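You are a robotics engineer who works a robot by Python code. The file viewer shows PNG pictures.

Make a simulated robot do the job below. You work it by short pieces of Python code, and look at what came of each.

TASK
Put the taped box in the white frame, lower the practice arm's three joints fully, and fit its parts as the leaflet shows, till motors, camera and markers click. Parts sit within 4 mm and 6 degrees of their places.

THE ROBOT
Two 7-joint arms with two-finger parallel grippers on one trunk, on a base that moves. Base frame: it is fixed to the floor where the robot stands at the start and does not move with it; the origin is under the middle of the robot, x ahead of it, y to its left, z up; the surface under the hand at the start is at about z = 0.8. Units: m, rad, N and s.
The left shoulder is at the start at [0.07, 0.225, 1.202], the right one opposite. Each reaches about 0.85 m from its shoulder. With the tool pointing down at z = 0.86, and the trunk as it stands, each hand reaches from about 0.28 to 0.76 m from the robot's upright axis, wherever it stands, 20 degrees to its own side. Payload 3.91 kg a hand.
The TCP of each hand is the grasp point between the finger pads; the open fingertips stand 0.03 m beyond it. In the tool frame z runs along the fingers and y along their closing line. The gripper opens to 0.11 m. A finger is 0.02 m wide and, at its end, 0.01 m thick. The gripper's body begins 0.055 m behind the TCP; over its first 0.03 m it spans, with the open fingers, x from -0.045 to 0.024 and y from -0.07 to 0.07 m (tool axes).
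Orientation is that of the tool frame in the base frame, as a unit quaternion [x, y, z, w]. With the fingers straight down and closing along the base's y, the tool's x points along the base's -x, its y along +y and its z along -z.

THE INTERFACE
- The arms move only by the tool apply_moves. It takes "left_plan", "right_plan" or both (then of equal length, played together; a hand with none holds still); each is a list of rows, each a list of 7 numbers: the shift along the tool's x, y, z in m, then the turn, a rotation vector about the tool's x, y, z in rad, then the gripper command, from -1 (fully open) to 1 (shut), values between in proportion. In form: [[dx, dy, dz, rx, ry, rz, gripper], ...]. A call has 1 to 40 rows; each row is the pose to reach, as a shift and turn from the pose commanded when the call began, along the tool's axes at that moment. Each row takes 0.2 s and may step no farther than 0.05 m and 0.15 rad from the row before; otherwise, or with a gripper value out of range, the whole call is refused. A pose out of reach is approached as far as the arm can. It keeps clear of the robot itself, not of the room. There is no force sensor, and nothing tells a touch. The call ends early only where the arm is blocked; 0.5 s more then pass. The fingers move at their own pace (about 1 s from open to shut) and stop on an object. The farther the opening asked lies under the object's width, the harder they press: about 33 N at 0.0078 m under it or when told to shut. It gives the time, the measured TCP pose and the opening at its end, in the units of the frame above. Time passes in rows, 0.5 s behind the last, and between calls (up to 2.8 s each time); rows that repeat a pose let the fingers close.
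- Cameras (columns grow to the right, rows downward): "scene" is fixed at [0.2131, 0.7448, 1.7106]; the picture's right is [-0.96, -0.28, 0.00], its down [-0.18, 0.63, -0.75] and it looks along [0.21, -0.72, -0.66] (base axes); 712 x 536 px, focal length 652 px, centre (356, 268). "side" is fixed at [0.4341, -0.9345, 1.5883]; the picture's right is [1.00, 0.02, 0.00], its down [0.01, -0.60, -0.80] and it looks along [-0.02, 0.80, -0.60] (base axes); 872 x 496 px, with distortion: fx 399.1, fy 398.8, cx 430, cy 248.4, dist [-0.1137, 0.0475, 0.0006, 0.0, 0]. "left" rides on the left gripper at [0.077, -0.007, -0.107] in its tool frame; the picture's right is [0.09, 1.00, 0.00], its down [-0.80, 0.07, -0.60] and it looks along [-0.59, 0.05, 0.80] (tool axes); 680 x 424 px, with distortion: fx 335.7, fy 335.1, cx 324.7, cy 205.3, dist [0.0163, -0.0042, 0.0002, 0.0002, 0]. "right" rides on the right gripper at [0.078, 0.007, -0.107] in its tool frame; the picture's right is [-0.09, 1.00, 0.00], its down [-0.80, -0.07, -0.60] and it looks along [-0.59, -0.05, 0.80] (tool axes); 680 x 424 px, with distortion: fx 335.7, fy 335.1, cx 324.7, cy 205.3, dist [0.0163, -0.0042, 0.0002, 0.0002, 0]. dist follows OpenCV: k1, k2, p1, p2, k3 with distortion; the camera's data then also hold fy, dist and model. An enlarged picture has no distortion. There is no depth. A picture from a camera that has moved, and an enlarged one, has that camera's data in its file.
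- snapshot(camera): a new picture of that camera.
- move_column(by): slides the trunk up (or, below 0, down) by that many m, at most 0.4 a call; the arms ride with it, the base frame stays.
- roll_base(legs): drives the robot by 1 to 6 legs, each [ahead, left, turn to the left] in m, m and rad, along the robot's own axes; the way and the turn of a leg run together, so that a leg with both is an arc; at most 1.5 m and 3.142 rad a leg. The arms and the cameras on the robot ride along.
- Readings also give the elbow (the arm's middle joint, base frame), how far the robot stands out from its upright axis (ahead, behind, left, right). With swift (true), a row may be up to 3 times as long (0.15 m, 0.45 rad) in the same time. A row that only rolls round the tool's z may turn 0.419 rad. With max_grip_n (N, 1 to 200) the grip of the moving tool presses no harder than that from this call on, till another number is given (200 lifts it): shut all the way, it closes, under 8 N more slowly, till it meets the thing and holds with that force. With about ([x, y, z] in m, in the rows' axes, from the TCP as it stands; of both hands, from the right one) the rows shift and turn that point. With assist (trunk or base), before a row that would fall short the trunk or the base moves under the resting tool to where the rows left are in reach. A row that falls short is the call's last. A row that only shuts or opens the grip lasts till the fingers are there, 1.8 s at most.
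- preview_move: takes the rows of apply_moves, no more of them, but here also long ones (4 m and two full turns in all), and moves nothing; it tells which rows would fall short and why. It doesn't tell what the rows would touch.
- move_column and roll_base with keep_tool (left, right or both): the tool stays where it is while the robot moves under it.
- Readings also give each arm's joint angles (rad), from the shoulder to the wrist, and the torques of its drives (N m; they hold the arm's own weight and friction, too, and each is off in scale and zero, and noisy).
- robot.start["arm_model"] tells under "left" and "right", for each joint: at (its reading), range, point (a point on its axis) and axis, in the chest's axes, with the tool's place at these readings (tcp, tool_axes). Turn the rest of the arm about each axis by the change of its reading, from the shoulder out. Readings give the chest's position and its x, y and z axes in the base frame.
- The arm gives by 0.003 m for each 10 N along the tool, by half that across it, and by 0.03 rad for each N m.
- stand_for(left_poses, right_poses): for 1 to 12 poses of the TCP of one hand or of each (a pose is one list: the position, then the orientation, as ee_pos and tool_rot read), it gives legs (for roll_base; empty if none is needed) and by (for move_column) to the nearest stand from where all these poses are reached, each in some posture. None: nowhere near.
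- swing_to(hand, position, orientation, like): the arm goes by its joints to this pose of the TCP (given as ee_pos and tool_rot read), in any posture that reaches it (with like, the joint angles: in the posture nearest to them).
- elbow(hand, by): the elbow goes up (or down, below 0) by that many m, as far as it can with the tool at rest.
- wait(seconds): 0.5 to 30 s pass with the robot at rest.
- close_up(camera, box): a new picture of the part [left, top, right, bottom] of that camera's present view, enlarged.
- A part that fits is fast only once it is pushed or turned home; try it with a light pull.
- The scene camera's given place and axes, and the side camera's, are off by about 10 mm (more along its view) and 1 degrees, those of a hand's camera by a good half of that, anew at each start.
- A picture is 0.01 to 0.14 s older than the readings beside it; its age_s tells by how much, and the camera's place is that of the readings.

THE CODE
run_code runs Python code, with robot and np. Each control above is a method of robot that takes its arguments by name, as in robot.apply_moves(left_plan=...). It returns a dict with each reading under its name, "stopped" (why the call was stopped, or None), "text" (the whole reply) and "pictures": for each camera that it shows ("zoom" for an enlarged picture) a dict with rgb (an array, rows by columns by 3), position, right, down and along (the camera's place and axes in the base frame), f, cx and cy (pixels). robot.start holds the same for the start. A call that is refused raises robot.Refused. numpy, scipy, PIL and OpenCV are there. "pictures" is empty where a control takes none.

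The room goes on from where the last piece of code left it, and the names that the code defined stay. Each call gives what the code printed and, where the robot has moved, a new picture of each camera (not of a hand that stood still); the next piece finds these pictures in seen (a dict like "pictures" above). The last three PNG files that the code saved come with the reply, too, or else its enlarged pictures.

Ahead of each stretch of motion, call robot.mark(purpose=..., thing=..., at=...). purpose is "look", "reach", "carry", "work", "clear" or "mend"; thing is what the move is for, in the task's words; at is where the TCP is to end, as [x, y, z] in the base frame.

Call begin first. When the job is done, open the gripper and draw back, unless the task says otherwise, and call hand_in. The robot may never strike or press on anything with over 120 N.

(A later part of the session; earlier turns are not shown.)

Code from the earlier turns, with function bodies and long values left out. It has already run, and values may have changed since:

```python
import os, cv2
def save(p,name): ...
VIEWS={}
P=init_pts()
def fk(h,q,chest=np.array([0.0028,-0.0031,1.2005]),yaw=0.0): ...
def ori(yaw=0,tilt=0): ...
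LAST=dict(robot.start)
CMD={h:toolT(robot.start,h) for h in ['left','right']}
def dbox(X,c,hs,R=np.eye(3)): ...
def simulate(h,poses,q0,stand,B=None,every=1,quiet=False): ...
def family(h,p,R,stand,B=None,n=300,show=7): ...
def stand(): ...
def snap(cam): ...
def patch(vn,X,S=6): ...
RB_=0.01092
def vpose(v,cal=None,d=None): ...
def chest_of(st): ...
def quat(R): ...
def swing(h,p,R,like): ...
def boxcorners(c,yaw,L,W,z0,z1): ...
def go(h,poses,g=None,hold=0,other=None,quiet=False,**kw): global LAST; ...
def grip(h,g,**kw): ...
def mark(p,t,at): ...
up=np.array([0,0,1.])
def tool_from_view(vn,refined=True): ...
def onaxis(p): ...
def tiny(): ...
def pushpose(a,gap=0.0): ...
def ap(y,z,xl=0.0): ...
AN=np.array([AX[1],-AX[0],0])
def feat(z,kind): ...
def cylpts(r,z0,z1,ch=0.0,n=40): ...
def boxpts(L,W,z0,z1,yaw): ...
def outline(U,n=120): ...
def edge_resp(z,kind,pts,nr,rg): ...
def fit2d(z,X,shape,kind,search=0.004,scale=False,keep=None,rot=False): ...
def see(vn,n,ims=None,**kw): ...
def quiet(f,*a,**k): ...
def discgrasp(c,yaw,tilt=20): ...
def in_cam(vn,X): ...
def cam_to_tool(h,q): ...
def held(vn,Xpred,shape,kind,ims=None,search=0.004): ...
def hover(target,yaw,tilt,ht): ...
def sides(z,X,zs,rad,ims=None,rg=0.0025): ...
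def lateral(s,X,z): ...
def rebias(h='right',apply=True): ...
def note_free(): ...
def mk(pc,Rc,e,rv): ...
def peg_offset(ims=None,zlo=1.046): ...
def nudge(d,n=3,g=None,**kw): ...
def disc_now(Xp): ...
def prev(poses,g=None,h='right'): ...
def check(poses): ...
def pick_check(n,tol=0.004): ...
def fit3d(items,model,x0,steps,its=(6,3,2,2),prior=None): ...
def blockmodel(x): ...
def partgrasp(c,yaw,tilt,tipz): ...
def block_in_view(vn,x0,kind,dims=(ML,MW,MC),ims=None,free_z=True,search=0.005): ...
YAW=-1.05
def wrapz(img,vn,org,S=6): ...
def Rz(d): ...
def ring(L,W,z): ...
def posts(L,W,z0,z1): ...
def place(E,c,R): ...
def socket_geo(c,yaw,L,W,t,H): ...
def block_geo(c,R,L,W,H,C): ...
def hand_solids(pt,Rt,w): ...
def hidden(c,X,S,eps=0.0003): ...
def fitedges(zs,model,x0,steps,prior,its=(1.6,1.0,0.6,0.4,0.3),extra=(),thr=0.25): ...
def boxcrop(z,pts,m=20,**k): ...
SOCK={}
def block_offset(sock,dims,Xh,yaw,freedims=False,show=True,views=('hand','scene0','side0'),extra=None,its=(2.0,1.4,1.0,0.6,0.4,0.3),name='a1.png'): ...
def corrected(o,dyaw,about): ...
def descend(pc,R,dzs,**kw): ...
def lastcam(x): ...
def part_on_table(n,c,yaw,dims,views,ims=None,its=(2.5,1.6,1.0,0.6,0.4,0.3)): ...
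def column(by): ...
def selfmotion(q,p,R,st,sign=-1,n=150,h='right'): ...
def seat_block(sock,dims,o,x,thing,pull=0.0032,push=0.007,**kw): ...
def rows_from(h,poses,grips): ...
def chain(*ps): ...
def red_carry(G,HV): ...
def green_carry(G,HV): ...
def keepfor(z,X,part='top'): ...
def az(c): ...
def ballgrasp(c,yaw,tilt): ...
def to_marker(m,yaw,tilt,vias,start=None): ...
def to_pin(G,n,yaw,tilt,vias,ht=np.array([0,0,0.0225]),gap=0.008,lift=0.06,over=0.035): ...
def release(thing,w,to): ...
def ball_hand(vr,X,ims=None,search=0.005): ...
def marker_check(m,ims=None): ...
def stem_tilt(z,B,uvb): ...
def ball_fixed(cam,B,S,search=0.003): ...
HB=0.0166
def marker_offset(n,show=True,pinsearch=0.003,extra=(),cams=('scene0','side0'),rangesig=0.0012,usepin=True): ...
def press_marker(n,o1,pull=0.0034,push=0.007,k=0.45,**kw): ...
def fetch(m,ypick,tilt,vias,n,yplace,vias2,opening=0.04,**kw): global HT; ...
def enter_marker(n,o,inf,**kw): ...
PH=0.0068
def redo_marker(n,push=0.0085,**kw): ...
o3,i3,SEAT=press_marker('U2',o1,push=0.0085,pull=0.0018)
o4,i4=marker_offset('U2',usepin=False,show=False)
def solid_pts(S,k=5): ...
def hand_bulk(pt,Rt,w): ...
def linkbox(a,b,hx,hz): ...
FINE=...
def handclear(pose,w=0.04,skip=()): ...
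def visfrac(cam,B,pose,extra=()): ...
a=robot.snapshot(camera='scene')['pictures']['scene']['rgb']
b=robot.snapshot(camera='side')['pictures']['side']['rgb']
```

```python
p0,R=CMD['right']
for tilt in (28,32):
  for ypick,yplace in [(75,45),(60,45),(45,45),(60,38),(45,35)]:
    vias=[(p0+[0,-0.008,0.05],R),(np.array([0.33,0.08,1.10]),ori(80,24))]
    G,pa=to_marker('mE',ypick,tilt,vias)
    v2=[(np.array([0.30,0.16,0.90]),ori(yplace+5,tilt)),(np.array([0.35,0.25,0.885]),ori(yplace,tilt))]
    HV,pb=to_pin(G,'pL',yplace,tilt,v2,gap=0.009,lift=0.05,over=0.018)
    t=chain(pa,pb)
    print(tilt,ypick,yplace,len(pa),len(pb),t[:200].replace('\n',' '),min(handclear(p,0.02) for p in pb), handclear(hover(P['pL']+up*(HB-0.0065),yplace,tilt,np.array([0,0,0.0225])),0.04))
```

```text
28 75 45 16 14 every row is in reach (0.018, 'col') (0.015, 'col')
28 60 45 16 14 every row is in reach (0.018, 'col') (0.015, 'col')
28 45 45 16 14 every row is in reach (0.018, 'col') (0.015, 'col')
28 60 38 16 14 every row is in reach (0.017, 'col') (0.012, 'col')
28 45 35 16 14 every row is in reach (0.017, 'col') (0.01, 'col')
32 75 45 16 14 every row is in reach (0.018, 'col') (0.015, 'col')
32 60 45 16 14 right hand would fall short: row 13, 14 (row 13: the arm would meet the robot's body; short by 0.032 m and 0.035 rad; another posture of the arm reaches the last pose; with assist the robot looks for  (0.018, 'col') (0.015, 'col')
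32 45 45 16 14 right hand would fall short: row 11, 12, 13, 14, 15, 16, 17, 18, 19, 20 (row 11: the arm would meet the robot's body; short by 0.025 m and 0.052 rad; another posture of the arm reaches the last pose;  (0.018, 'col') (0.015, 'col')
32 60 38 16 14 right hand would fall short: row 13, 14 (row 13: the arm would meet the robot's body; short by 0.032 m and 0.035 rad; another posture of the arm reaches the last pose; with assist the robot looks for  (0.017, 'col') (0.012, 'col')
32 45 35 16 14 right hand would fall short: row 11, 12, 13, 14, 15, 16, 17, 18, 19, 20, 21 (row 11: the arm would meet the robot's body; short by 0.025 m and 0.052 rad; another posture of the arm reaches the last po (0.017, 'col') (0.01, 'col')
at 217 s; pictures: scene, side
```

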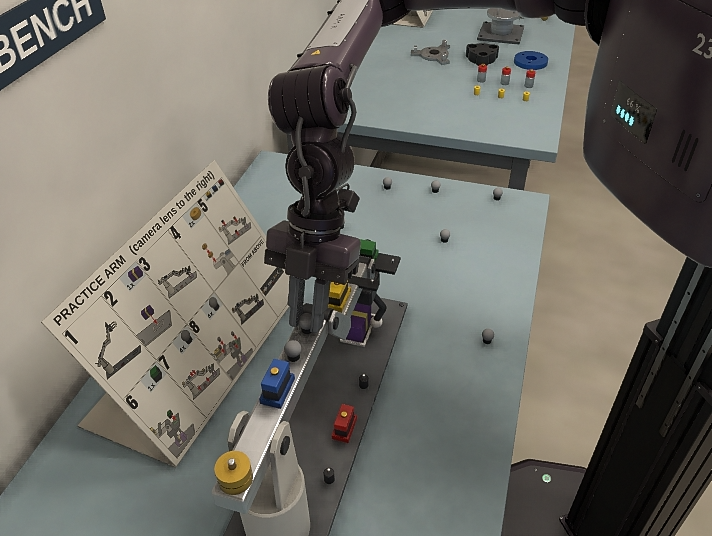

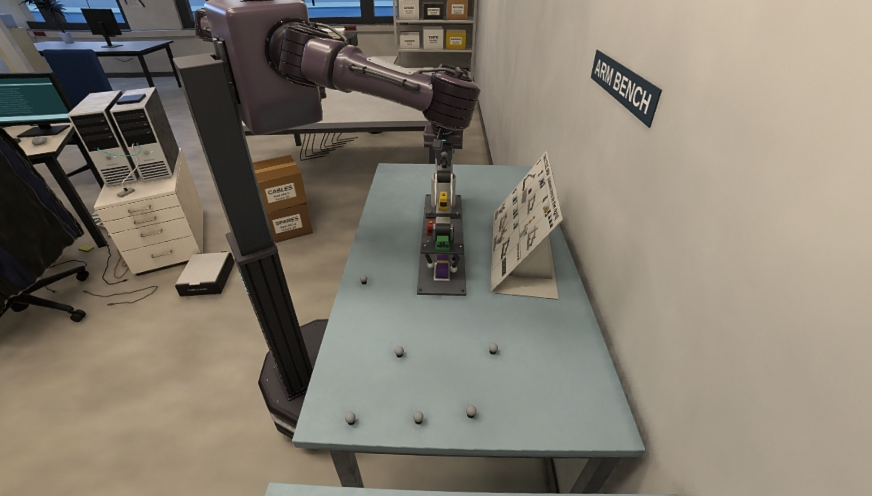

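```python
p0,R=CMD['right']; tilt=28; ypick=75; yplace=45
vias=[(p0+[0,-0.008,0.05],R),(np.array([0.33,0.08,1.10]),ori(80,24))]
G,pa=to_marker('mE',ypick,tilt,vias)
v2=[(np.array([0.30,0.16,0.90]),ori(yplace+5,tilt)),(np.array([0.35,0.25,0.885]),ori(yplace,tilt))]
HV,pb=to_pin(G,'pL',yplace,tilt,v2,gap=0.009,lift=0.05,over=0.018)
simulate('right',pa+pb,LAST['right_joint angles'],stand())
print([handclear(p,0.04) for p in pa])
family('right',*HV,stand())
```

```text
0 [0.4569 0.1856 1.1073] [ 1.29  0.95 -1.49  1.94 -1.14 -0.23  1.62] m 0.33 e 0.000 cl 0.098 elbow elb [ 0.45 -0.19  1.38]
1 [0.4483 0.1744 1.1316] [ 1.37  1.   -1.51  2.02 -1.17 -0.19  1.68] m 0.30 e 0.000 cl 0.122 elbow elb [ 0.45 -0.2   1.4 ]
2 [0.421  0.1525 1.1253] [ 1.37  1.08 -1.56  2.16 -1.11 -0.25  1.73] m 0.35 e 0.000 cl 0.115 elbow elb [ 0.44 -0.22  1.4 ]
3 [0.3927 0.13   1.1174] [ 1.34  1.16 -1.6   2.28 -1.06 -0.31  1.76] m 0.23 e 0.000 cl 0.107 elbow elb [ 0.43 -0.25  1.4 ]
4 [0.3644 0.1074 1.1096] [ 1.3   1.25 -1.64  2.4  -1.   -0.4   1.76] m 0.12 e 0.000 cl 0.103 elbow elb [ 0.42 -0.27  1.4 ]
5 [0.3362 0.0844 1.1003] [ 1.23  1.34 -1.68  2.5  -0.91 -0.49  1.71] m 0.02 e 0.000 cl 0.110 elbow elb [ 0.4  -0.29  1.4 ]
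6 [0.3187 0.063  1.0779] [ 1.11  1.43 -1.74  2.51 -0.73 -0.58  1.53] m 0.00 e 0.004 cl 0.109 elbow elb [ 0.38 -0.32  1.4 ]
7 [0.3048 0.042  1.0507] [ 0.97  1.49 -1.82  2.5  -0.46 -0.63  1.28] m 0.01 e 0.000 cl 0.115 elbow elb [ 0.37 -0.33  1.4 ]
8 [0.2909 0.021  1.0234] [ 0.82  1.52 -1.89  2.47 -0.19 -0.63  1.04] m 0.05 e 0.000 cl 0.110 bar elb [ 0.36 -0.34  1.4 ]
9 [ 0.2766 -0.0005  0.9955] [ 0.67  1.51 -1.95  2.41  0.06 -0.59  0.86] m 0.11 e 0.000 cl 0.107 bar elb [ 0.36 -0.34  1.4 ]
10 [ 0.2627 -0.0215  0.9682] [ 0.54  1.47 -1.98  2.33  0.26 -0.54  0.74] m 0.18 e 0.000 cl 0.114 bar elb [ 0.36 -0.34  1.39]
11 [ 0.2487 -0.0425  0.941 ] [ 0.42  1.41 -1.98  2.24  0.4  -0.48  0.67] m 0.27 e 0.000 cl 0.109 hand elb [ 0.35 -0.34  1.37]
12 [ 0.2344 -0.064   0.913 ] [ 0.3   1.35 -1.98  2.13  0.52 -0.41  0.64] m 0.38 e 0.000 cl 0.111 hand elb [ 0.35 -0.33  1.35]
13 [ 0.2219 -0.0825  0.8849] [ 0.21  1.28 -1.96  2.01  0.6  -0.35  0.64] m 0.50 e 0.000 cl 0.120 hand elb [ 0.34 -0.33  1.33]
14 [ 0.2207 -0.081   0.8501] [ 0.16  1.18 -1.91  1.88  0.59 -0.33  0.68] m 0.63 e 0.000 cl 0.088 table elb [ 0.34 -0.32  1.3 ]
15 [ 0.2214 -0.0782  0.8352] [ 0.13  1.14 -1.86  1.82  0.57 -0.32  0.7 ] m 0.69 e 0.000 cl 0.073 table elb [ 0.33 -0.32  1.29]
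16 [ 0.2214 -0.0782  0.8572] [ 0.11  1.21 -1.84  1.91  0.57 -0.34  0.66] m 0.60 e 0.000 cl 0.095 table elb [ 0.33 -0.32  1.31]
17 [ 0.2246 -0.0685  0.8846] [ 0.1   1.27 -1.81  2.02  0.56 -0.38  0.63] m 0.49 e 0.000 cl 0.116 hand elb [ 0.34 -0.33  1.32]
18 [ 0.2358 -0.0345  0.8879] [ 0.12  1.22 -1.75  2.05  0.52 -0.48  0.69] m 0.47 e 0.000 cl 0.107 hand elb [ 0.34 -0.32  1.31]
19 [0.2474 0.0006 0.8901] [ 0.14  1.16 -1.68  2.05  0.47 -0.59  0.75] m 0.46 e 0.000 cl 0.099 hand elb [ 0.34 -0.31  1.29]
20 [0.2593 0.0366 0.8923] [ 0.17  1.08 -1.62  2.04  0.41 -0.69  0.82] m 0.47 e 0.000 cl 0.091 hand elb [ 0.34 -0.3   1.27]
21 [0.2709 0.0717 0.8945] [ 0.2   1.   -1.56  2.02  0.34 -0.79  0.89] m 0.49 e 0.000 cl 0.084 hand elb [ 0.34 -0.28  1.26]
22 [0.2825 0.1069 0.8967] [ 0.22  0.91 -1.49  1.98  0.27 -0.88  0.97] m 0.53 e 0.000 cl 0.084 bar elb [ 0.34 -0.26  1.24]
23 [0.2941 0.142  0.8989] [ 0.24  0.81 -1.42  1.93  0.18 -0.96  1.05] m 0.58 e 0.000 cl 0.089 bar elb [ 0.33 -0.24  1.22]
24 [0.3087 0.1756 0.8974] [ 0.26  0.71 -1.35  1.85  0.09 -1.    1.1 ] m 0.66 e 0.000 cl 0.082 elbow elb [ 0.33 -0.22  1.2 ]
25 [0.3264 0.2076 0.8921] [ 0.28  0.61 -1.27  1.75  0.   -1.01  1.14] m 0.76 e 0.000 cl 0.066 elbow elb [ 0.32 -0.19  1.19]
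26 [0.3445 0.2393 0.887 ] [ 0.31  0.51 -1.22  1.63 -0.06 -1.01  1.16] m 0.88 e 0.000 cl 0.051 elbow elb [ 0.32 -0.16  1.18]
27 [0.3735 0.2567 0.8912] [ 0.33  0.47 -1.13  1.56 -0.16 -1.    1.16] m 0.87 e 0.000 cl 0.025 elbow elb [ 0.32 -0.15  1.17]
28 [0.4031 0.2652 0.8935] [ 0.35  0.44 -1.06  1.5  -0.24 -0.96  1.16] m 0.85 e 0.000 cl 0.006 elbow elb [ 0.32 -0.14  1.17]
29 [0.4054 0.2659 0.8817] [ 0.36  0.43 -1.08  1.45 -0.21 -0.93  1.16] m 0.83 e 0.000 cl 0.010 elbow elb [ 0.32 -0.13  1.17]
[(0.025, 'elb'), (0.042, 'elb'), (0.039, 'elb'), (0.041, 'elb'), (0.056, 'elb'), (0.08, 'elb'), (0.085, 'bar'), (0.075, 'bar'), (0.078, 'bar'), (0.085, 'bar'), (0.097, 'plate'), (0.105, 'plate'), (0.108, 'plate'), (0.116, 'plate'), (0.119, 'plate'), (0.12, 'plate')]
    [ 1.1   0.38 -2.04  1.43 -0.47 -0.69  2.23] m 0.52 elb [ 0.43 -0.04  1.29] cl 0.010 elbow
    [ 0.7   0.49 -1.5   1.44 -0.39 -0.84  1.68] m 0.89 elb [ 0.39 -0.1   1.22] cl 0.010 elbow
    [ 0.65  0.49 -1.44  1.44 -0.37 -0.86  1.61] m 0.89 elb [ 0.38 -0.11  1.22] cl 0.010 elbow
    [ 0.29  0.4  -0.99  1.46 -0.16 -0.94  1.03] m 0.80 elb [ 0.3  -0.14  1.16] cl 0.010 elbow
    [-0.07 -0.03 -0.45  1.45  0.29 -0.9  -0.01] m 0.37 elb [ 0.16 -0.09  1.13] cl 0.010 elbow
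    [-0.06 -0.   -0.48  1.45  0.27 -0.91  0.04] m 0.40 elb [ 0.17 -0.1   1.13] cl 0.010 elbow
at 217 s; pictures: none, as the robot has not moved
```

```python
vias=[(p0+[0,-0.008,0.045],R),(np.array([0.375,0.125,1.105]),ori(82,22)),(np.array([0.305,0.04,1.0]),ori(78,26))]
G,pa=to_marker('mE',ypick,tilt,vias); check(pa); print(min(handclear(p,0.04) for p in pa))
fetch('mE',ypick,tilt,vias,'pL',yplace,v2,lift=0.05,over=0.018)
KW=dict(cams=('scene0',),extra=list(FINE.values()))
o,inf=marker_offset('pL',**KW)
```

```text
min margin 0.13 max err 0.0000 min clear 0.071 elbow [ 0.13  1.14 -1.86  1.82  0.57 -0.32  0.7 ]
(0.025, 'elb')
right t 217.7 pos [0.4568 0.1904 1.0859] err mm [-0.1  1.3  0.6] rot [-7.6 -0.4 -4.5] w 0.0397 q [ 1.22  0.93 -1.46  1.92 -1.12 -0.28  1.59] elb [ 0.45 -0.19  1.36]
hand sprang 4.1 mm
right t 221.1 pos [ 0.2221 -0.078   0.834 ] err mm [ 0.7  0.2 -1.2] rot [-1.7  1.1  0.4] w 0.0397 q [ 0.26  1.11 -2.05  1.81  0.63 -0.35  0.74] elb [ 0.35 -0.3   1.28]
mE seen off map by [-1.3  1.  -1. ] inl 0.99 in tool [-0.0016 -0.0004  0.0229]
right t 225.6 pos [0.4046 0.2649 0.8796] err mm [ 0.3  0.1 -1.7] rot [ 0.6 -1.5  4.2] w 0.0197 q [ 0.48  0.48 -1.25  1.47 -0.27 -0.91  1.36] elb [ 0.35 -0.13  1.19]
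pL stem foot - pin top [-1.15 -0.71  7.42] sd [0.19 0.18 0.36] res hl 0.0 hv -0.1 hr 0.3 sc0 -0.1 sc1 -0.0 | ball 0.83 stem -0.02 0.07 (0.74) pin 0.99 sc 0.98/0.34
at 226 s; pictures: scene, right, side, a1.png
```

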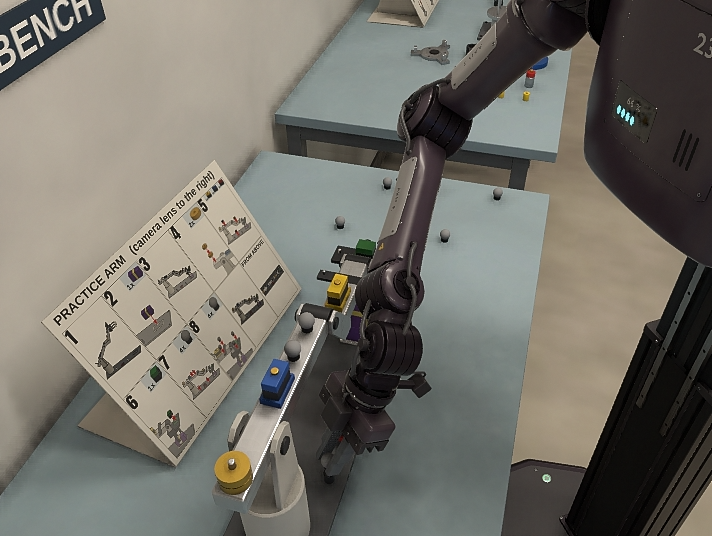

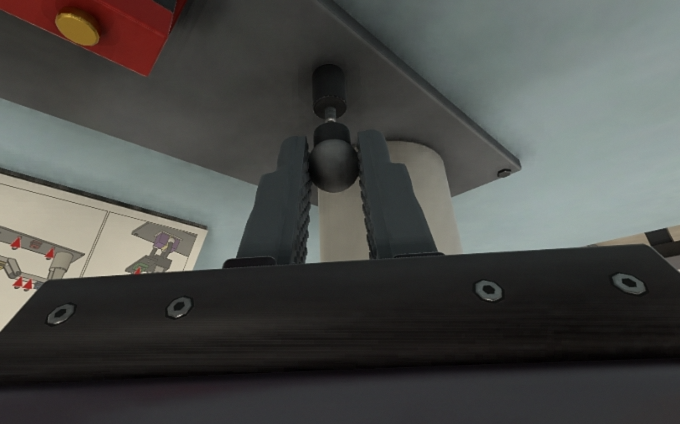

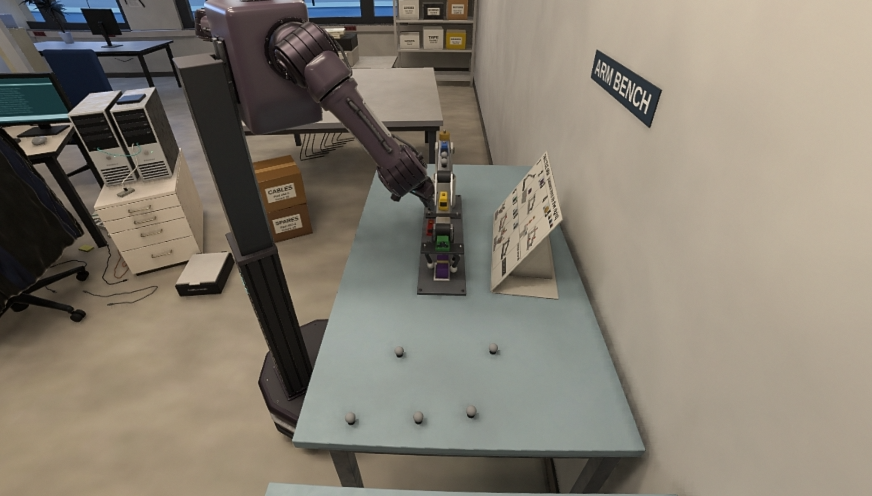

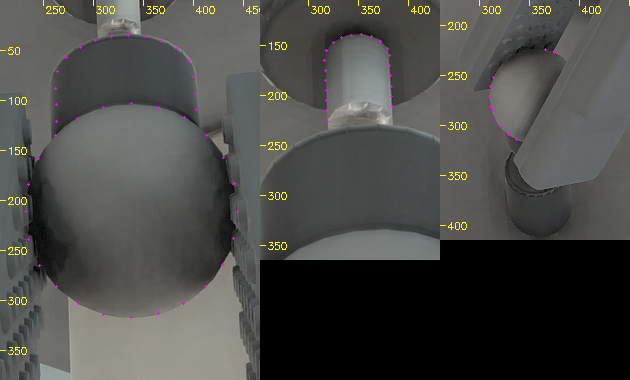

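```python
o1=enter_marker('pL',o,inf,**KW); o3,i3,SEAT=press_marker('pL',o1,push=0.008,**KW)
```

```text
right t 227.4 pos [0.4052 0.2656 0.87  ] err mm [-0.2  0.1 -0.3] rot [-0.4 -4.   3.5] w 0.0197 q [ 0.49  0.47 -1.27  1.44 -0.25 -0.89  1.35] elb [ 0.35 -0.12  1.19]
pL stem foot - pin top [-0.64 -0.15 -2.33] sd [0.37 0.63 1.04] res hl 0.2 hv 0.3 hr -1.0 sc0 -0.0 sc1 0.1 | ball 0.82 stem -0.07 0.33 (0.67) sc 0.85/0.37
right t 228.6 pos [0.406  0.266  0.8652] err mm [0.3 0.5 6.9] rot [ 2.9 -6.8  3.6] w 0.0197 q [ 0.49  0.46 -1.28  1.41 -0.22 -0.87  1.34] elb [ 0.35 -0.12  1.18]
pL stem foot - pin top [-0.15 -0.16 -7.16] sd [0.37 0.62 1.04] res hl -1.2 hv 0.5 hr 0.4 sc0 0.1 sc1 -0.0 | ball 0.81 stem -0.11 0.33 (0.70) sc 0.96/0.37
in tool [-0.0015 -0.0003  0.0234]
right t 229.8 pos [0.4053 0.2649 0.8702] err mm [-0.4 -0.6  0.5] rot [-3.3 -3.1  5. ] w 0.0197 q [ 0.48  0.47 -1.26  1.43 -0.25 -0.89  1.34] elb [ 0.35 -0.12  1.19]
pL stem foot - pin top [-0.46 -0.45 -2.46] sd [0.37 0.63 1.04] res hl 0.4 hv -0.0 hr -0.5 sc0 -0.0 sc1 0.0 | ball 0.83 stem -0.12 0.37 (0.68) sc 0.89/0.37
in tool [-0.0016 -0.0003  0.0234] rise under pull mm 4.70, hand 5.0
at 230 s; pictures: scene, right, side, a1.png
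```

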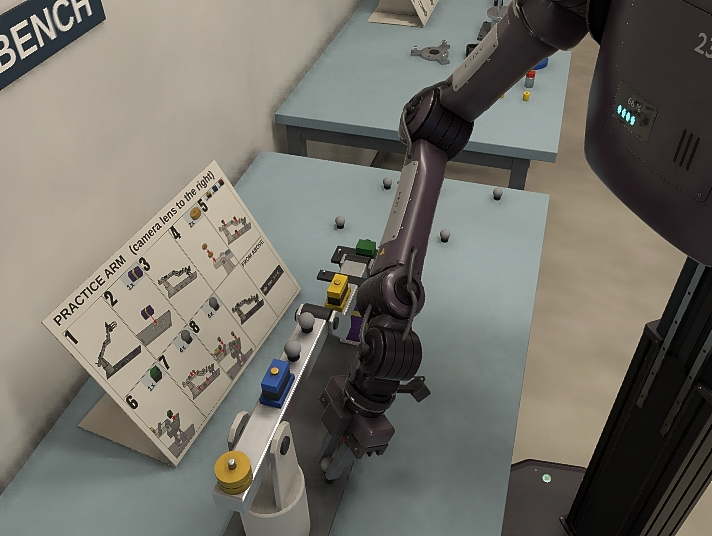

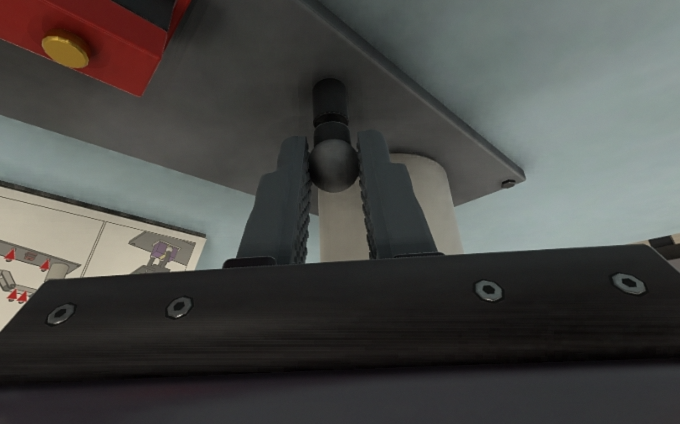

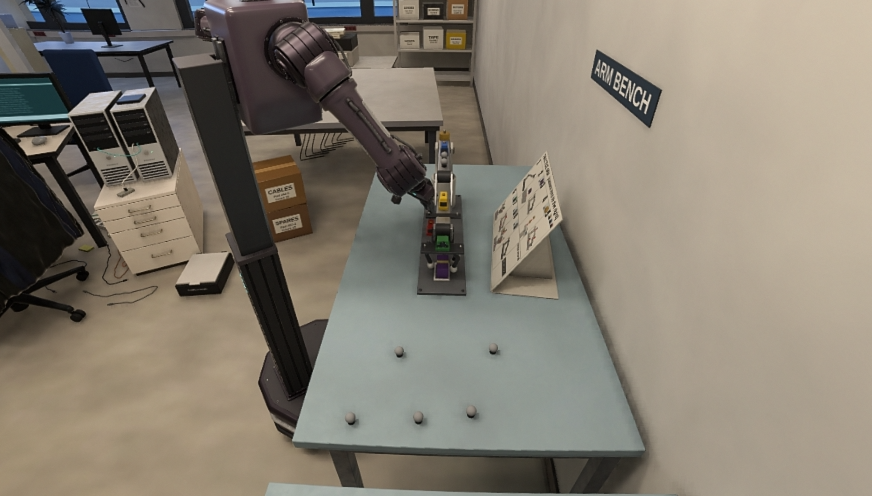

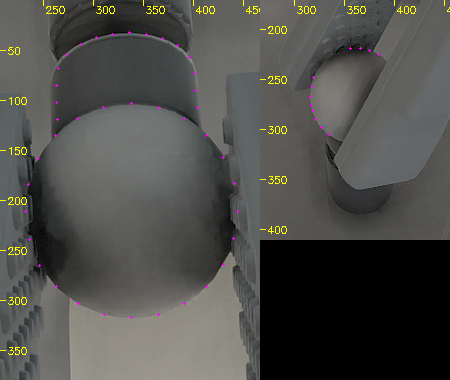

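```python
p0,R=CMD['right']; mark('mend','marker',p0+0.008*up)
descend(p0,R,[-0.005,-0.012,-0.019,-0.02,-0.015,-0.010,-0.008])
o,inf=marker_offset('pL',**KW)
```

```text
right t 231.4 pos [0.4059 0.2652 0.8785] err mm [ 0.2 -0.3  0.8] rot [-1.2 -3.3 -3.8] w 0.0197 q [ 0.47  0.48 -1.24  1.46 -0.26 -0.92  1.35] elb [ 0.35 -0.13  1.19]
pL stem foot - pin top [-0.56 -0.63  6.32] sd [0.19 0.18 0.36] res hl 0.0 hv -0.0 hr -1.4 sc0 -0.1 sc1 0.1 | ball 0.84 stem -0.10 0.12 (0.73) pin 1.00 sc 0.88/0.34
at 231 s; pictures: scene, right, side, a1.png
```

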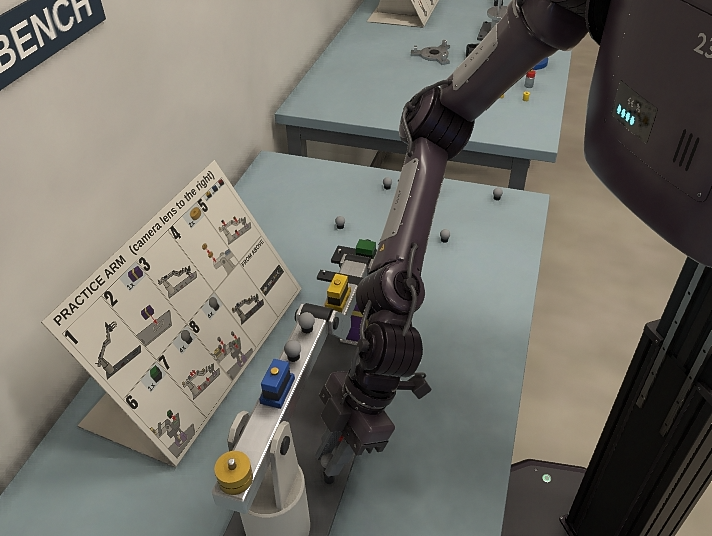

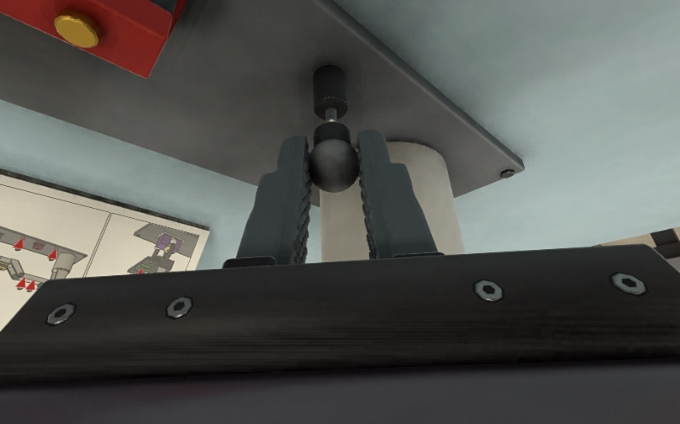

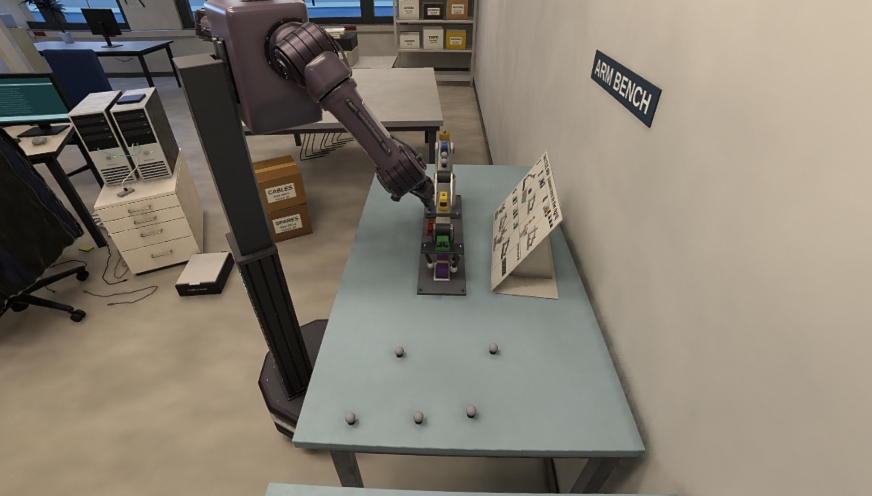

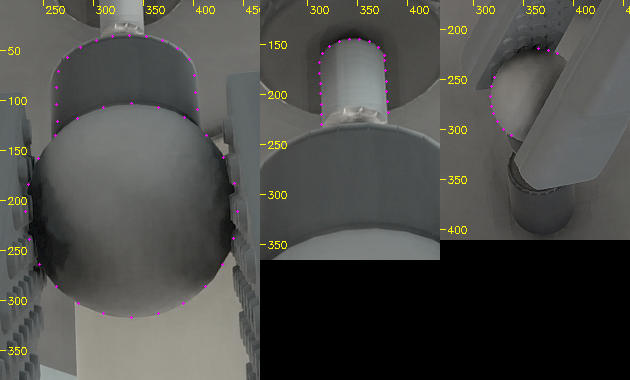

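```python
o[:2]*=0.7
o1=enter_marker('pL',o,inf,**KW); o3,i3,SEAT=press_marker('pL',o1,push=0.0095,**KW)
```

```text
right t 232.7 pos [0.4071 0.2664 0.8686] err mm [1.  0.4 0.7] rot [-3.7 -2.2 -4.1] w 0.0197 q [ 0.49  0.46 -1.28  1.42 -0.25 -0.89  1.36] elb [ 0.35 -0.12  1.19]
pL stem foot - pin top [ 0.56 -0.32 -5.23] sd [0.37 0.62 1.04] res hl -0.6 hv 0.8 hr -1.0 sc0 0.1 sc1 0.1 | ball 0.79 stem -0.12 0.35 (0.70) sc 0.89/0.37
right t 233.9 pos [0.406  0.2648 0.8649] err mm [ 0.1 -1.3  8.1] rot [ 2.6 -5.9 -5.5] w 0.0197 q [ 0.49  0.45 -1.28  1.4  -0.23 -0.88  1.35] elb [ 0.35 -0.12  1.19]
pL stem foot - pin top [-0.21  0.17 -6.82] sd [0.37 0.62 1.04] res hl 0.5 hv -0.1 hr -0.5 sc0 -0.0 sc1 0.0 | ball 0.83 stem -0.16 0.33 (0.67) sc 0.91/0.37
in tool [-0.0015 -0.0003  0.0234]
right t 235.2 pos [0.4059 0.2658 0.8698] err mm [ 0.  -0.3  0.1] rot [-1.9 -1.5 -3.6] w 0.0197 q [ 0.49  0.46 -1.27  1.43 -0.25 -0.89  1.35] elb [ 0.35 -0.12  1.19]
pL stem foot - pin top [-0.1   0.37 -2.56] sd [0.37 0.62 1.04] res hl -0.1 hv 0.1 hr -0.1 sc0 0.0 sc1 0.0 | ball 0.83 stem -0.16 0.38 (0.67) sc 0.98/0.37
in tool [-0.0016 -0.0003  0.0234] rise under pull mm 4.27, hand 4.9
at 235 s; pictures: scene, right, side, a1.png
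```

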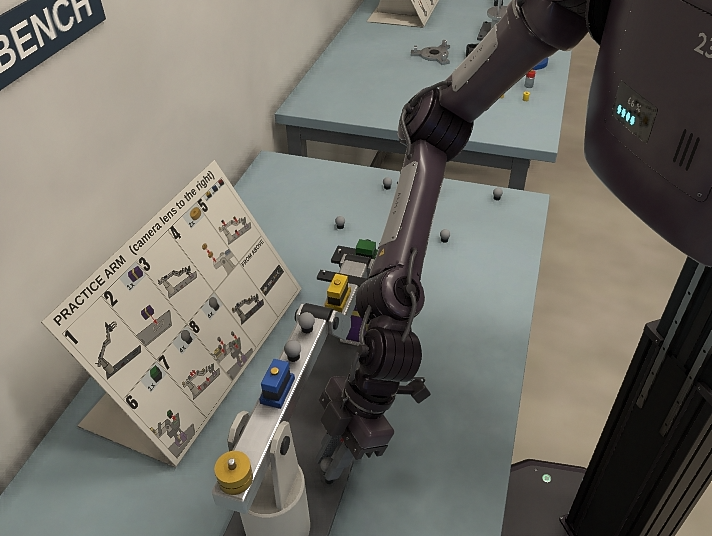

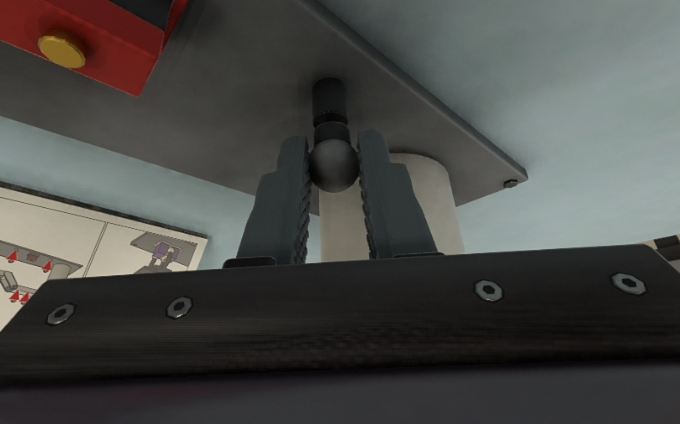

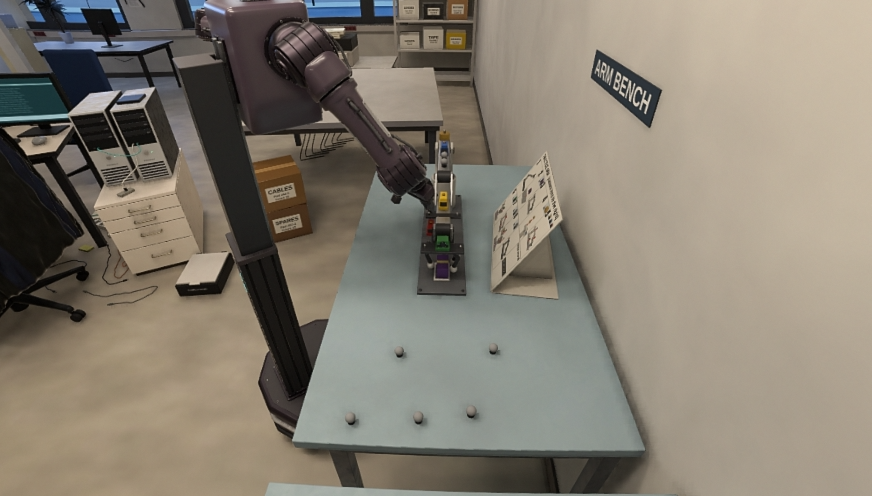

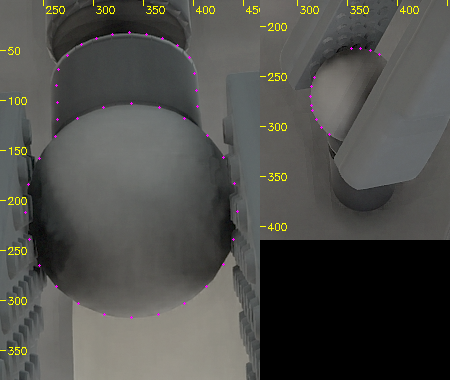

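```python
def press_only(n,o1,push=0.008,k=0.45,**kw):
    p0,R=CMD['right']; pc=p0-np.array([o1[0],o1[1],0])*k; gap=float(np.clip(o1[2]+PH,0,0.004))
    mark('work','marker',pc-gap*up)
    descend(pc,R,[gap*.6,gap+push*.15,gap+push*.45,gap+push*.75,gap+push]); z2=LAST['right_ee_pos'][2]
    o2,i2=marker_offset(n,usepin=False,**kw); print('in tool',i2['ht'])
    return o2,(np.array([pc[0],pc[1],z2]),R)
def pull_only(n,o2,S,pull=0.0026,**kw):
    descend(*S,[0.003,0.0,-pull*.6,-pull])
    o3,i3=marker_offset(n,usepin=False,**kw); print('in tool',i3['ht'],'rise under pull mm %.2f, hand %.1f of %.1f'%(1000*(o3-o2)[2],1000*(LAST['right_ee_pos'][2]-S[0][2]),1000*pull))
    return o3
def lift_clear(n,**kw):
    p0,R=CMD['right']; mark('mend','marker',p0+0.009*up)
    descend(p0,R,[-0.005,-0.012,-0.020,-0.021,-0.016,-0.011,-0.009])
    return marker_offset(n,**kw)
o,inf=lift_clear('pL',**KW)
o[:2]*=0.7
o1=enter_marker('pL',o,inf,**KW); o2,S=press_only('pL',o1,push=0.0095,**KW)
vr=snap('right'); z=patch(vr,P['pL'],6); save(np.clip(255*(z['rgb']/255.)**0.5,0,255).astype(np.uint8),'a2.png')
```

```text
right t 237.2 pos [0.4055 0.2657 0.8774] err mm [-0.4 -0.4 -1.3] rot [-3.3 -2.  -5.9] w 0.0197 q [ 0.48  0.48 -1.24  1.46 -0.27 -0.92  1.35] elb [ 0.35 -0.13  1.19]
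pL stem foot - pin top [-0.56  0.33  6.24] sd [0.2  0.18 0.36] res hl 0.0 hv 0.0 hr -1.5 sc0 -0.1 sc1 0.1 | ball 0.84 stem -0.15 0.10 (0.67) pin 0.94 sc 0.81/0.38
right t 238.5 pos [0.4062 0.2663 0.8691] err mm [-0.1  0.4  0.1] rot [-6.2 -1.2 -4.4] w 0.0197 q [ 0.48  0.46 -1.26  1.42 -0.24 -0.89  1.34] elb [ 0.35 -0.12  1.19]
pL stem foot - pin top [ 0.51 -0.29 -4.05] sd [0.37 0.62 1.04] res hl 0.7 hv 0.1 hr -1.1 sc0 -0.0 sc1 0.1 | ball 0.81 stem -0.15 0.37 (0.67) sc 0.89/0.37
right t 239.7 pos [0.4053 0.2662 0.8657] err mm [-0.7  0.2  9. ] rot [ 3.7 -7.5 -7.5] w 0.0197 q [ 0.48  0.45 -1.27  1.4  -0.22 -0.88  1.33] elb [ 0.35 -0.12  1.19]
pL stem foot - pin top [-0.3   0.45 -6.22] sd [0.37 0.62 1.04] res hl -0.6 hv 0.6 hr -0.6 sc0 0.1 sc1 0.0 | ball 0.82 stem -0.20 0.34 (0.67) sc 0.87/0.37
in tool [-0.0016 -0.0003  0.0234]
at 240 s; pictures: scene, right, side, a1.png, a2.png
```

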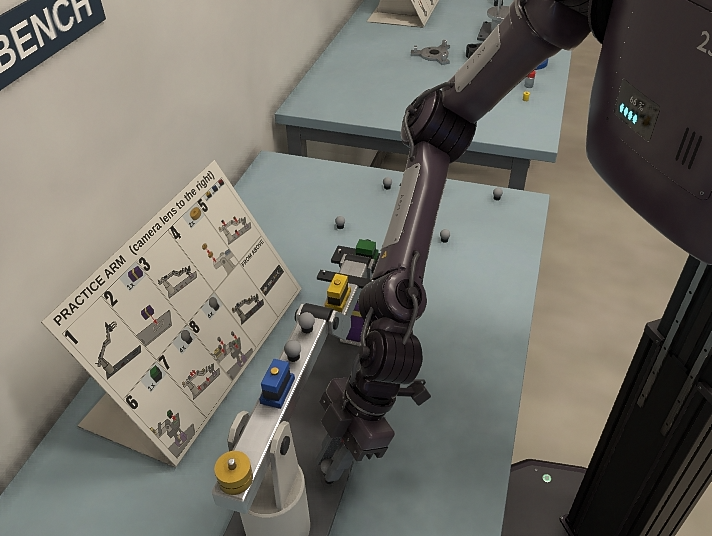

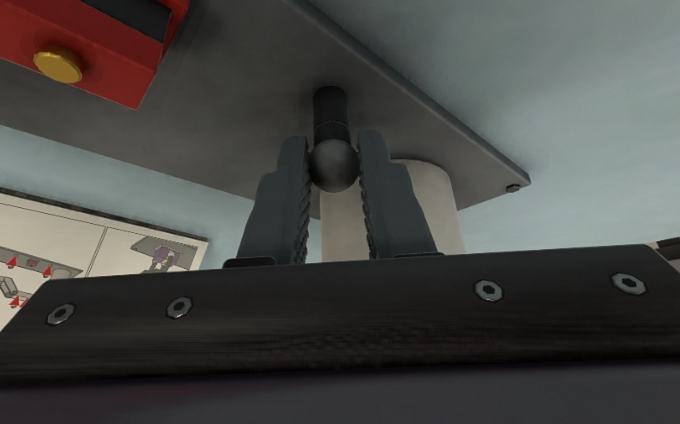

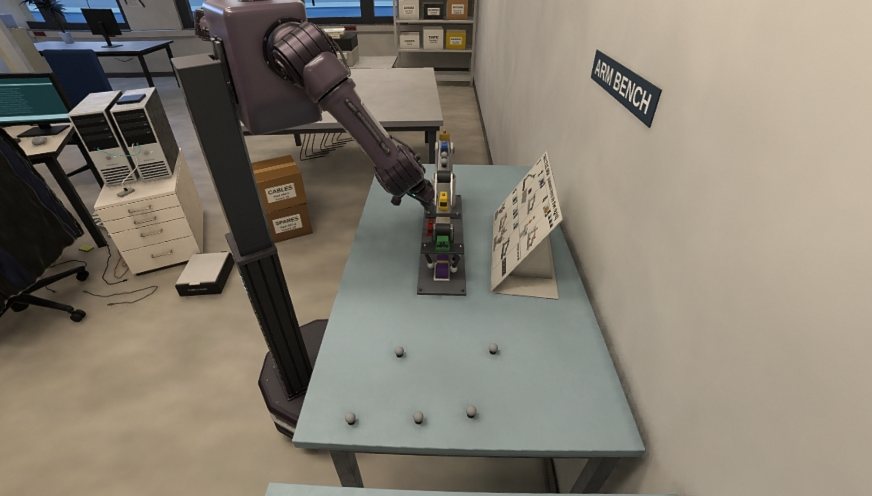

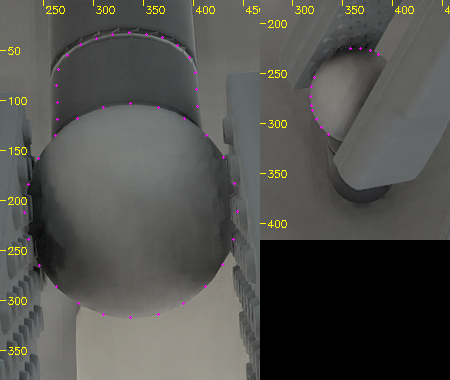

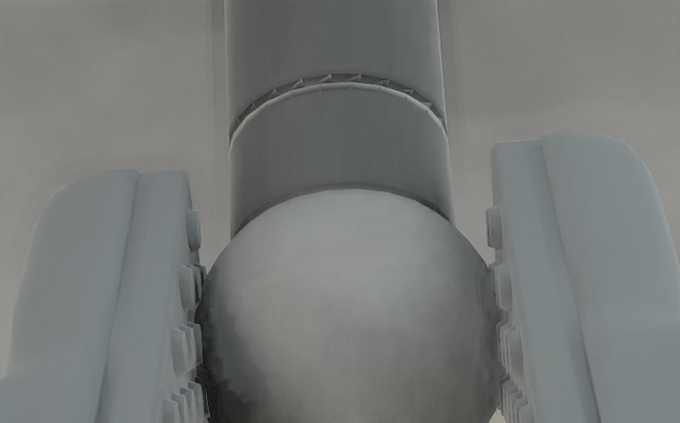

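```python
o3=pull_only('pL',o2,S,pull=0.0026,**KW)
vr=snap('right'); z=patch(vr,P['pL'],6); save(np.clip(255*(z['rgb']/255.)**0.5,0,255).astype(np.uint8),'a2.png')
```

```text
right t 241.1 pos [0.4046 0.2641 0.8693] err mm [-1.4 -1.9  1. ] rot [-3.  -4.  -4.3] w 0.0197 q [ 0.49  0.47 -1.28  1.43 -0.25 -0.89  1.36] elb [ 0.35 -0.12  1.19]
pL stem foot - pin top [-0.46 -0.25 -3.19] sd [0.37 0.63 1.04] res hl 0.5 hv 0.4 hr -1.5 sc0 -0.0 sc1 0.1 | ball 0.83 stem 0.19 0.37 (0.66) sc 0.87/0.37
in tool [-0.0016 -0.0003  0.0234] rise under pull mm 3.03, hand 3.6 of 2.6
at 241 s; pictures: scene, right, side, a1.png, a2.png
```

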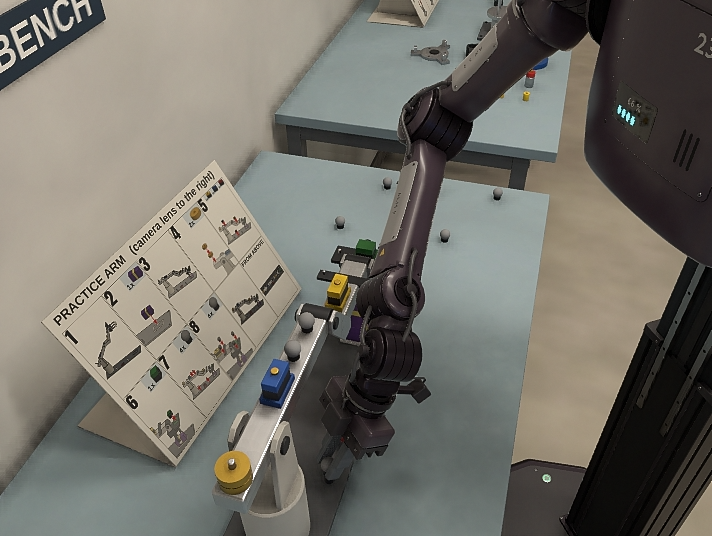

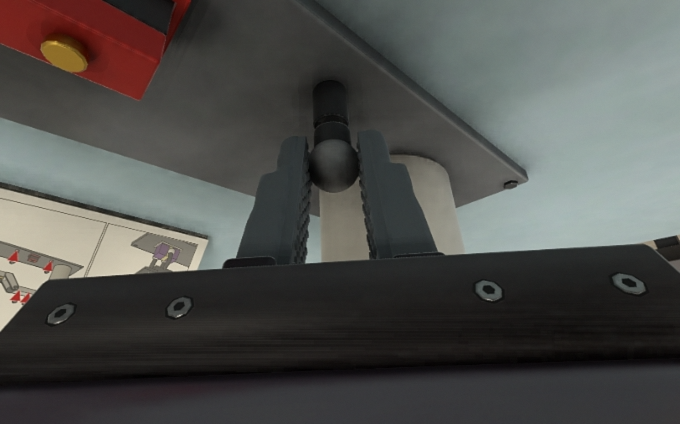

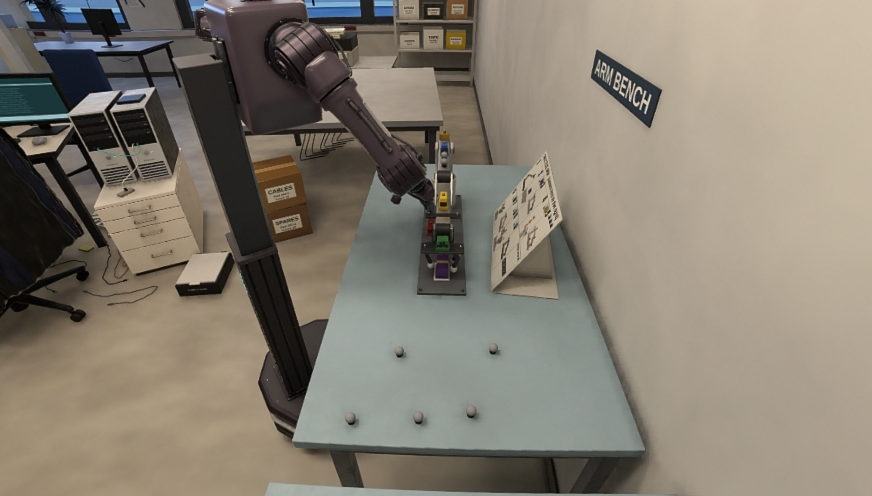

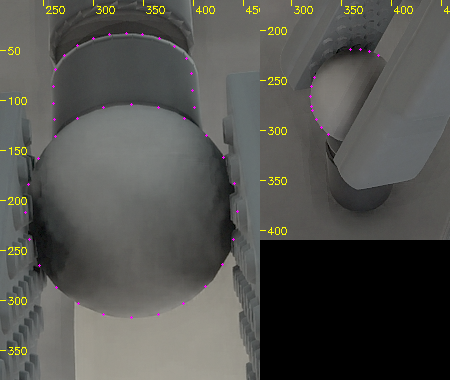

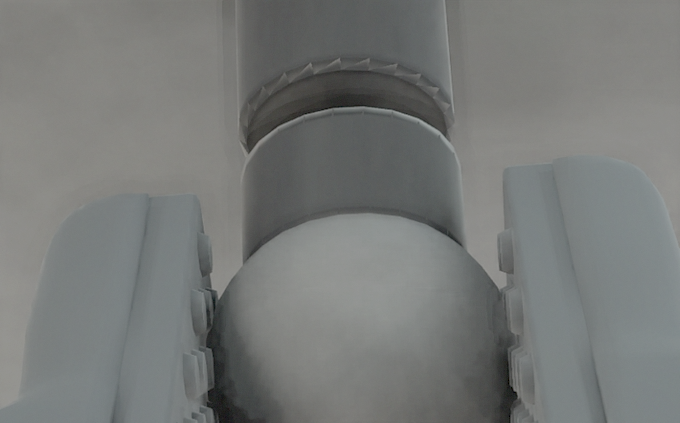

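```python
p0,R=CMD['right']
for dz in (0,0.02,0.03,0.04,0.05): print(dz,handclear((p0+dz*up,R),0.02,skip=('col',)),handclear((p0+dz*up,R),0.02))
print([k for k in LAST.keys()]); print(LAST['text'])
```

```text
0 (0.028, 'upper') (0.018, 'col')
0.02 (0.021, 'upper') (0.018, 'col')
0.03 (0.014, 'upper') (0.014, 'upper')
0.04 (0.009, 'upper') (0.009, 'upper')
0.05 (0.005, 'upper') (0.005, 'upper')
['stopped', 'text', 'clock', 'left_ee_pos', 'left_tool_rot', 'left_grip_width', 'left_joint angles', 'left_joint torques', 'left_elbow', 'right_ee_pos', 'right_tool_rot', 'right_grip_width', 'right_joint angles', 'right_joint torques', 'right_elbow', "right joints allow a turn about the tool's z of", 'trunk travel left (down, up)', 'robot x, y, heading', 'stands out', 'chest position', 'chest axes', 'pictures']
clock: 241.1
left_ee_pos: [-0.0348, 0.5349, 1.101]
left_tool_rot: [0.924, -0.382, -0.001, 0.0]
left_grip_width: 0.0444
left_joint angles: [1.566, 1.85, -1.817, 2.231, -1.37, -0.152, -2.604]
left_joint torques: [2.93, -0.61, 6.91, 0.6, 0.06, 0.05, 0.05]
left_elbow: [-0.3067, 0.4599, 1.4257]
right_ee_pos: [0.4046, 0.2641, 0.8693]
right_tool_rot: [-0.37, 0.897, 0.09, 0.225]
right_grip_width: 0.0197
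right_joint angles: [0.49, 0.466, -1.276, 1.429, -0.248, -0.89, 1.36]
right_joint torques: [7.59, -1.19, 7.56, 6.66, 0.76, 0.03, 0.08]
right_elbow: [0.3542, -0.1245, 1.1887]
right joints allow a turn about the tool's z of: [2.793, -5.76]
trunk travel left (down, up): [-0.925, 0.015]
robot x, y, heading: [-0.0135, 0.0371, 0.614]
stands out: [0.498, 0.265, 0.586, 0.418]
chest position: [-0.01, 0.0415, 1.429]
chest axes: [[0.818, 0.5753, -0.0025], [-0.5753, 0.818, -0.0014], [0.0012, 0.0026, 1.0]]
at 241 s; pictures: none, as the robot has not moved
```

```python
def force(r,r0):
    q=np.array(r['right_joint angles']); p,Rt,pts,axs=fk('right',q,np.array(r['chest position']),r['robot x, y, heading'][2])
    X=p+Rt@[0,0,0.0234]; J=np.cross(axs,X-pts); dt=np.array(r['right_joint torques'])-np.array(r0['right_joint torques'])
    w=1/np.array([1,1,.8,.8,.3,.3,.3]); F=np.linalg.lstsq(J*w[:,None],dt*w,rcond=None)[0]; return np.round(F,1),np.round(dt-J@F,2)
def press_only(n,o1,push=0.008,k=0.45,lean=1.0,**kw):
    p0,R=CMD['right']; pc=p0-np.array([o1[0],o1[1],0])*k; gap=float(np.clip(o1[2]+PH,0,0.004)); r0=LAST
    t=R[:,2]; d=0.15*(-up)+0.15*t*(t@-up); d=d/abs(d[2]); d[:2]*=lean
    mark('work','marker',pc-gap*up)
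    go('right',[(pc-gap*.6*up,R)]+[(pc-gap*up+d*push*s,R) for s in (.15,.45,.75,1)]); z2=LAST['right_ee_pos'][2]; print('force',*force(LAST,r0))
    o2,i2=marker_offset(n,usepin=False,**kw); print('in tool',i2['ht'])
    return o2,(np.array([pc[0],pc[1],z2]),R,d,r0)
def pull_only(n,o2,S,pull=0.0026,**kw):
    p,R,d,r0=S; go('right',[(p+d*0.003,R),(p,R),(p+up*pull*.6,R),(p+up*pull,R)]); print('force',*force(LAST,r0))
    o3,i3=marker_offset(n,usepin=False,**kw); print('in tool',i3['ht'],'rise under pull mm %.2f, hand %.1f of %.1f'%(1000*(o3-o2)[2],1000*(LAST['right_ee_pos'][2]-p[2]),1000*pull))
    return o3
def lift_clear(n,back=0.006,**kw):
    p0,R=CMD['right']; mark('mend','marker',p0+0.01*up); b=-R[:,2]*[1,1,0]; b=b/np.linalg.norm(b)*back
    go('right',[(p0+up*z+b*s,R) for z,s in [(.005,0),(.014,0),(.026,.6),(.033,1),(.031,.7),(.022,.1),(.014,0),(.0105,0)]])
    return marker_offset(n,**kw)
o,inf=lift_clear('pL',**KW)
o[:2]*=0.7
o1=enter_marker('pL',o,inf,**KW); o2,S=press_only('pL',o1,push=0.0095,**KW)
vr=snap('right'); z=patch(vr,P['pL'],6); save(np.clip(255*(z['rgb']/255.)**0.5,0,255).astype(np.uint8),'a2.png')
```

```text
right t 243.0 pos [0.4049 0.2675 0.8785] err mm [-1.1  1.5 -0.3] rot [-3.  -4.  -4.3] w 0.0197 q [ 0.48  0.47 -1.24  1.46 -0.27 -0.92  1.35] elb [ 0.35 -0.13  1.19]
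pL stem foot - pin top [-0.24  0.82  6.55] sd [0.19 0.18 0.37] res hl 0.0 hv -0.0 hr -2.5 sc0 -0.2 sc1 0.1 | ball 0.82 stem -0.05 0.11 (0.54) pin 0.62 sc 0.97/0.32
right t 244.5 pos [0.4053 0.2666 0.8691] err mm [-0.9  1.1  0.4] rot [-1.2 -3.3 -3.8] w 0.0197 q [ 0.48  0.46 -1.26  1.43 -0.25 -0.89  1.34] elb [ 0.35 -0.13  1.19]
pL stem foot - pin top [ 0.51 -0.09 -2.96] sd [0.38 0.63 1.04] res hl -1.2 hv 1.1 hr -0.9 sc0 0.1 sc1 0.1 | ball 0.83 stem -0.22 0.35 (0.68) sc 0.80/0.37
right t 245.8 pos [0.4057 0.2653 0.8645] err mm [-1.8 -1.8  9.1] rot [ 5.3 -7.4 -4.5] w 0.0197 q [ 0.48  0.45 -1.27  1.4  -0.22 -0.87  1.33] elb [ 0.35 -0.12  1.19]
force [  3.6   8.8 -22.7] [ 2.16 -0.11 -1.46 -0.26 -0.19 -0.06  0.04]
pL stem foot - pin top [-0.05  0.14 -6.91] sd [0.38 0.63 1.04] res hl 0.2 hv 0.7 hr -1.8 sc0 0.0 sc1 0.1 | ball 0.83 stem -0.24 0.33 (0.62) sc 0.83/0.37
in tool [-0.0016 -0.0003  0.0234]
at 246 s; pictures: scene, right, side, a1.png, a2.png
```

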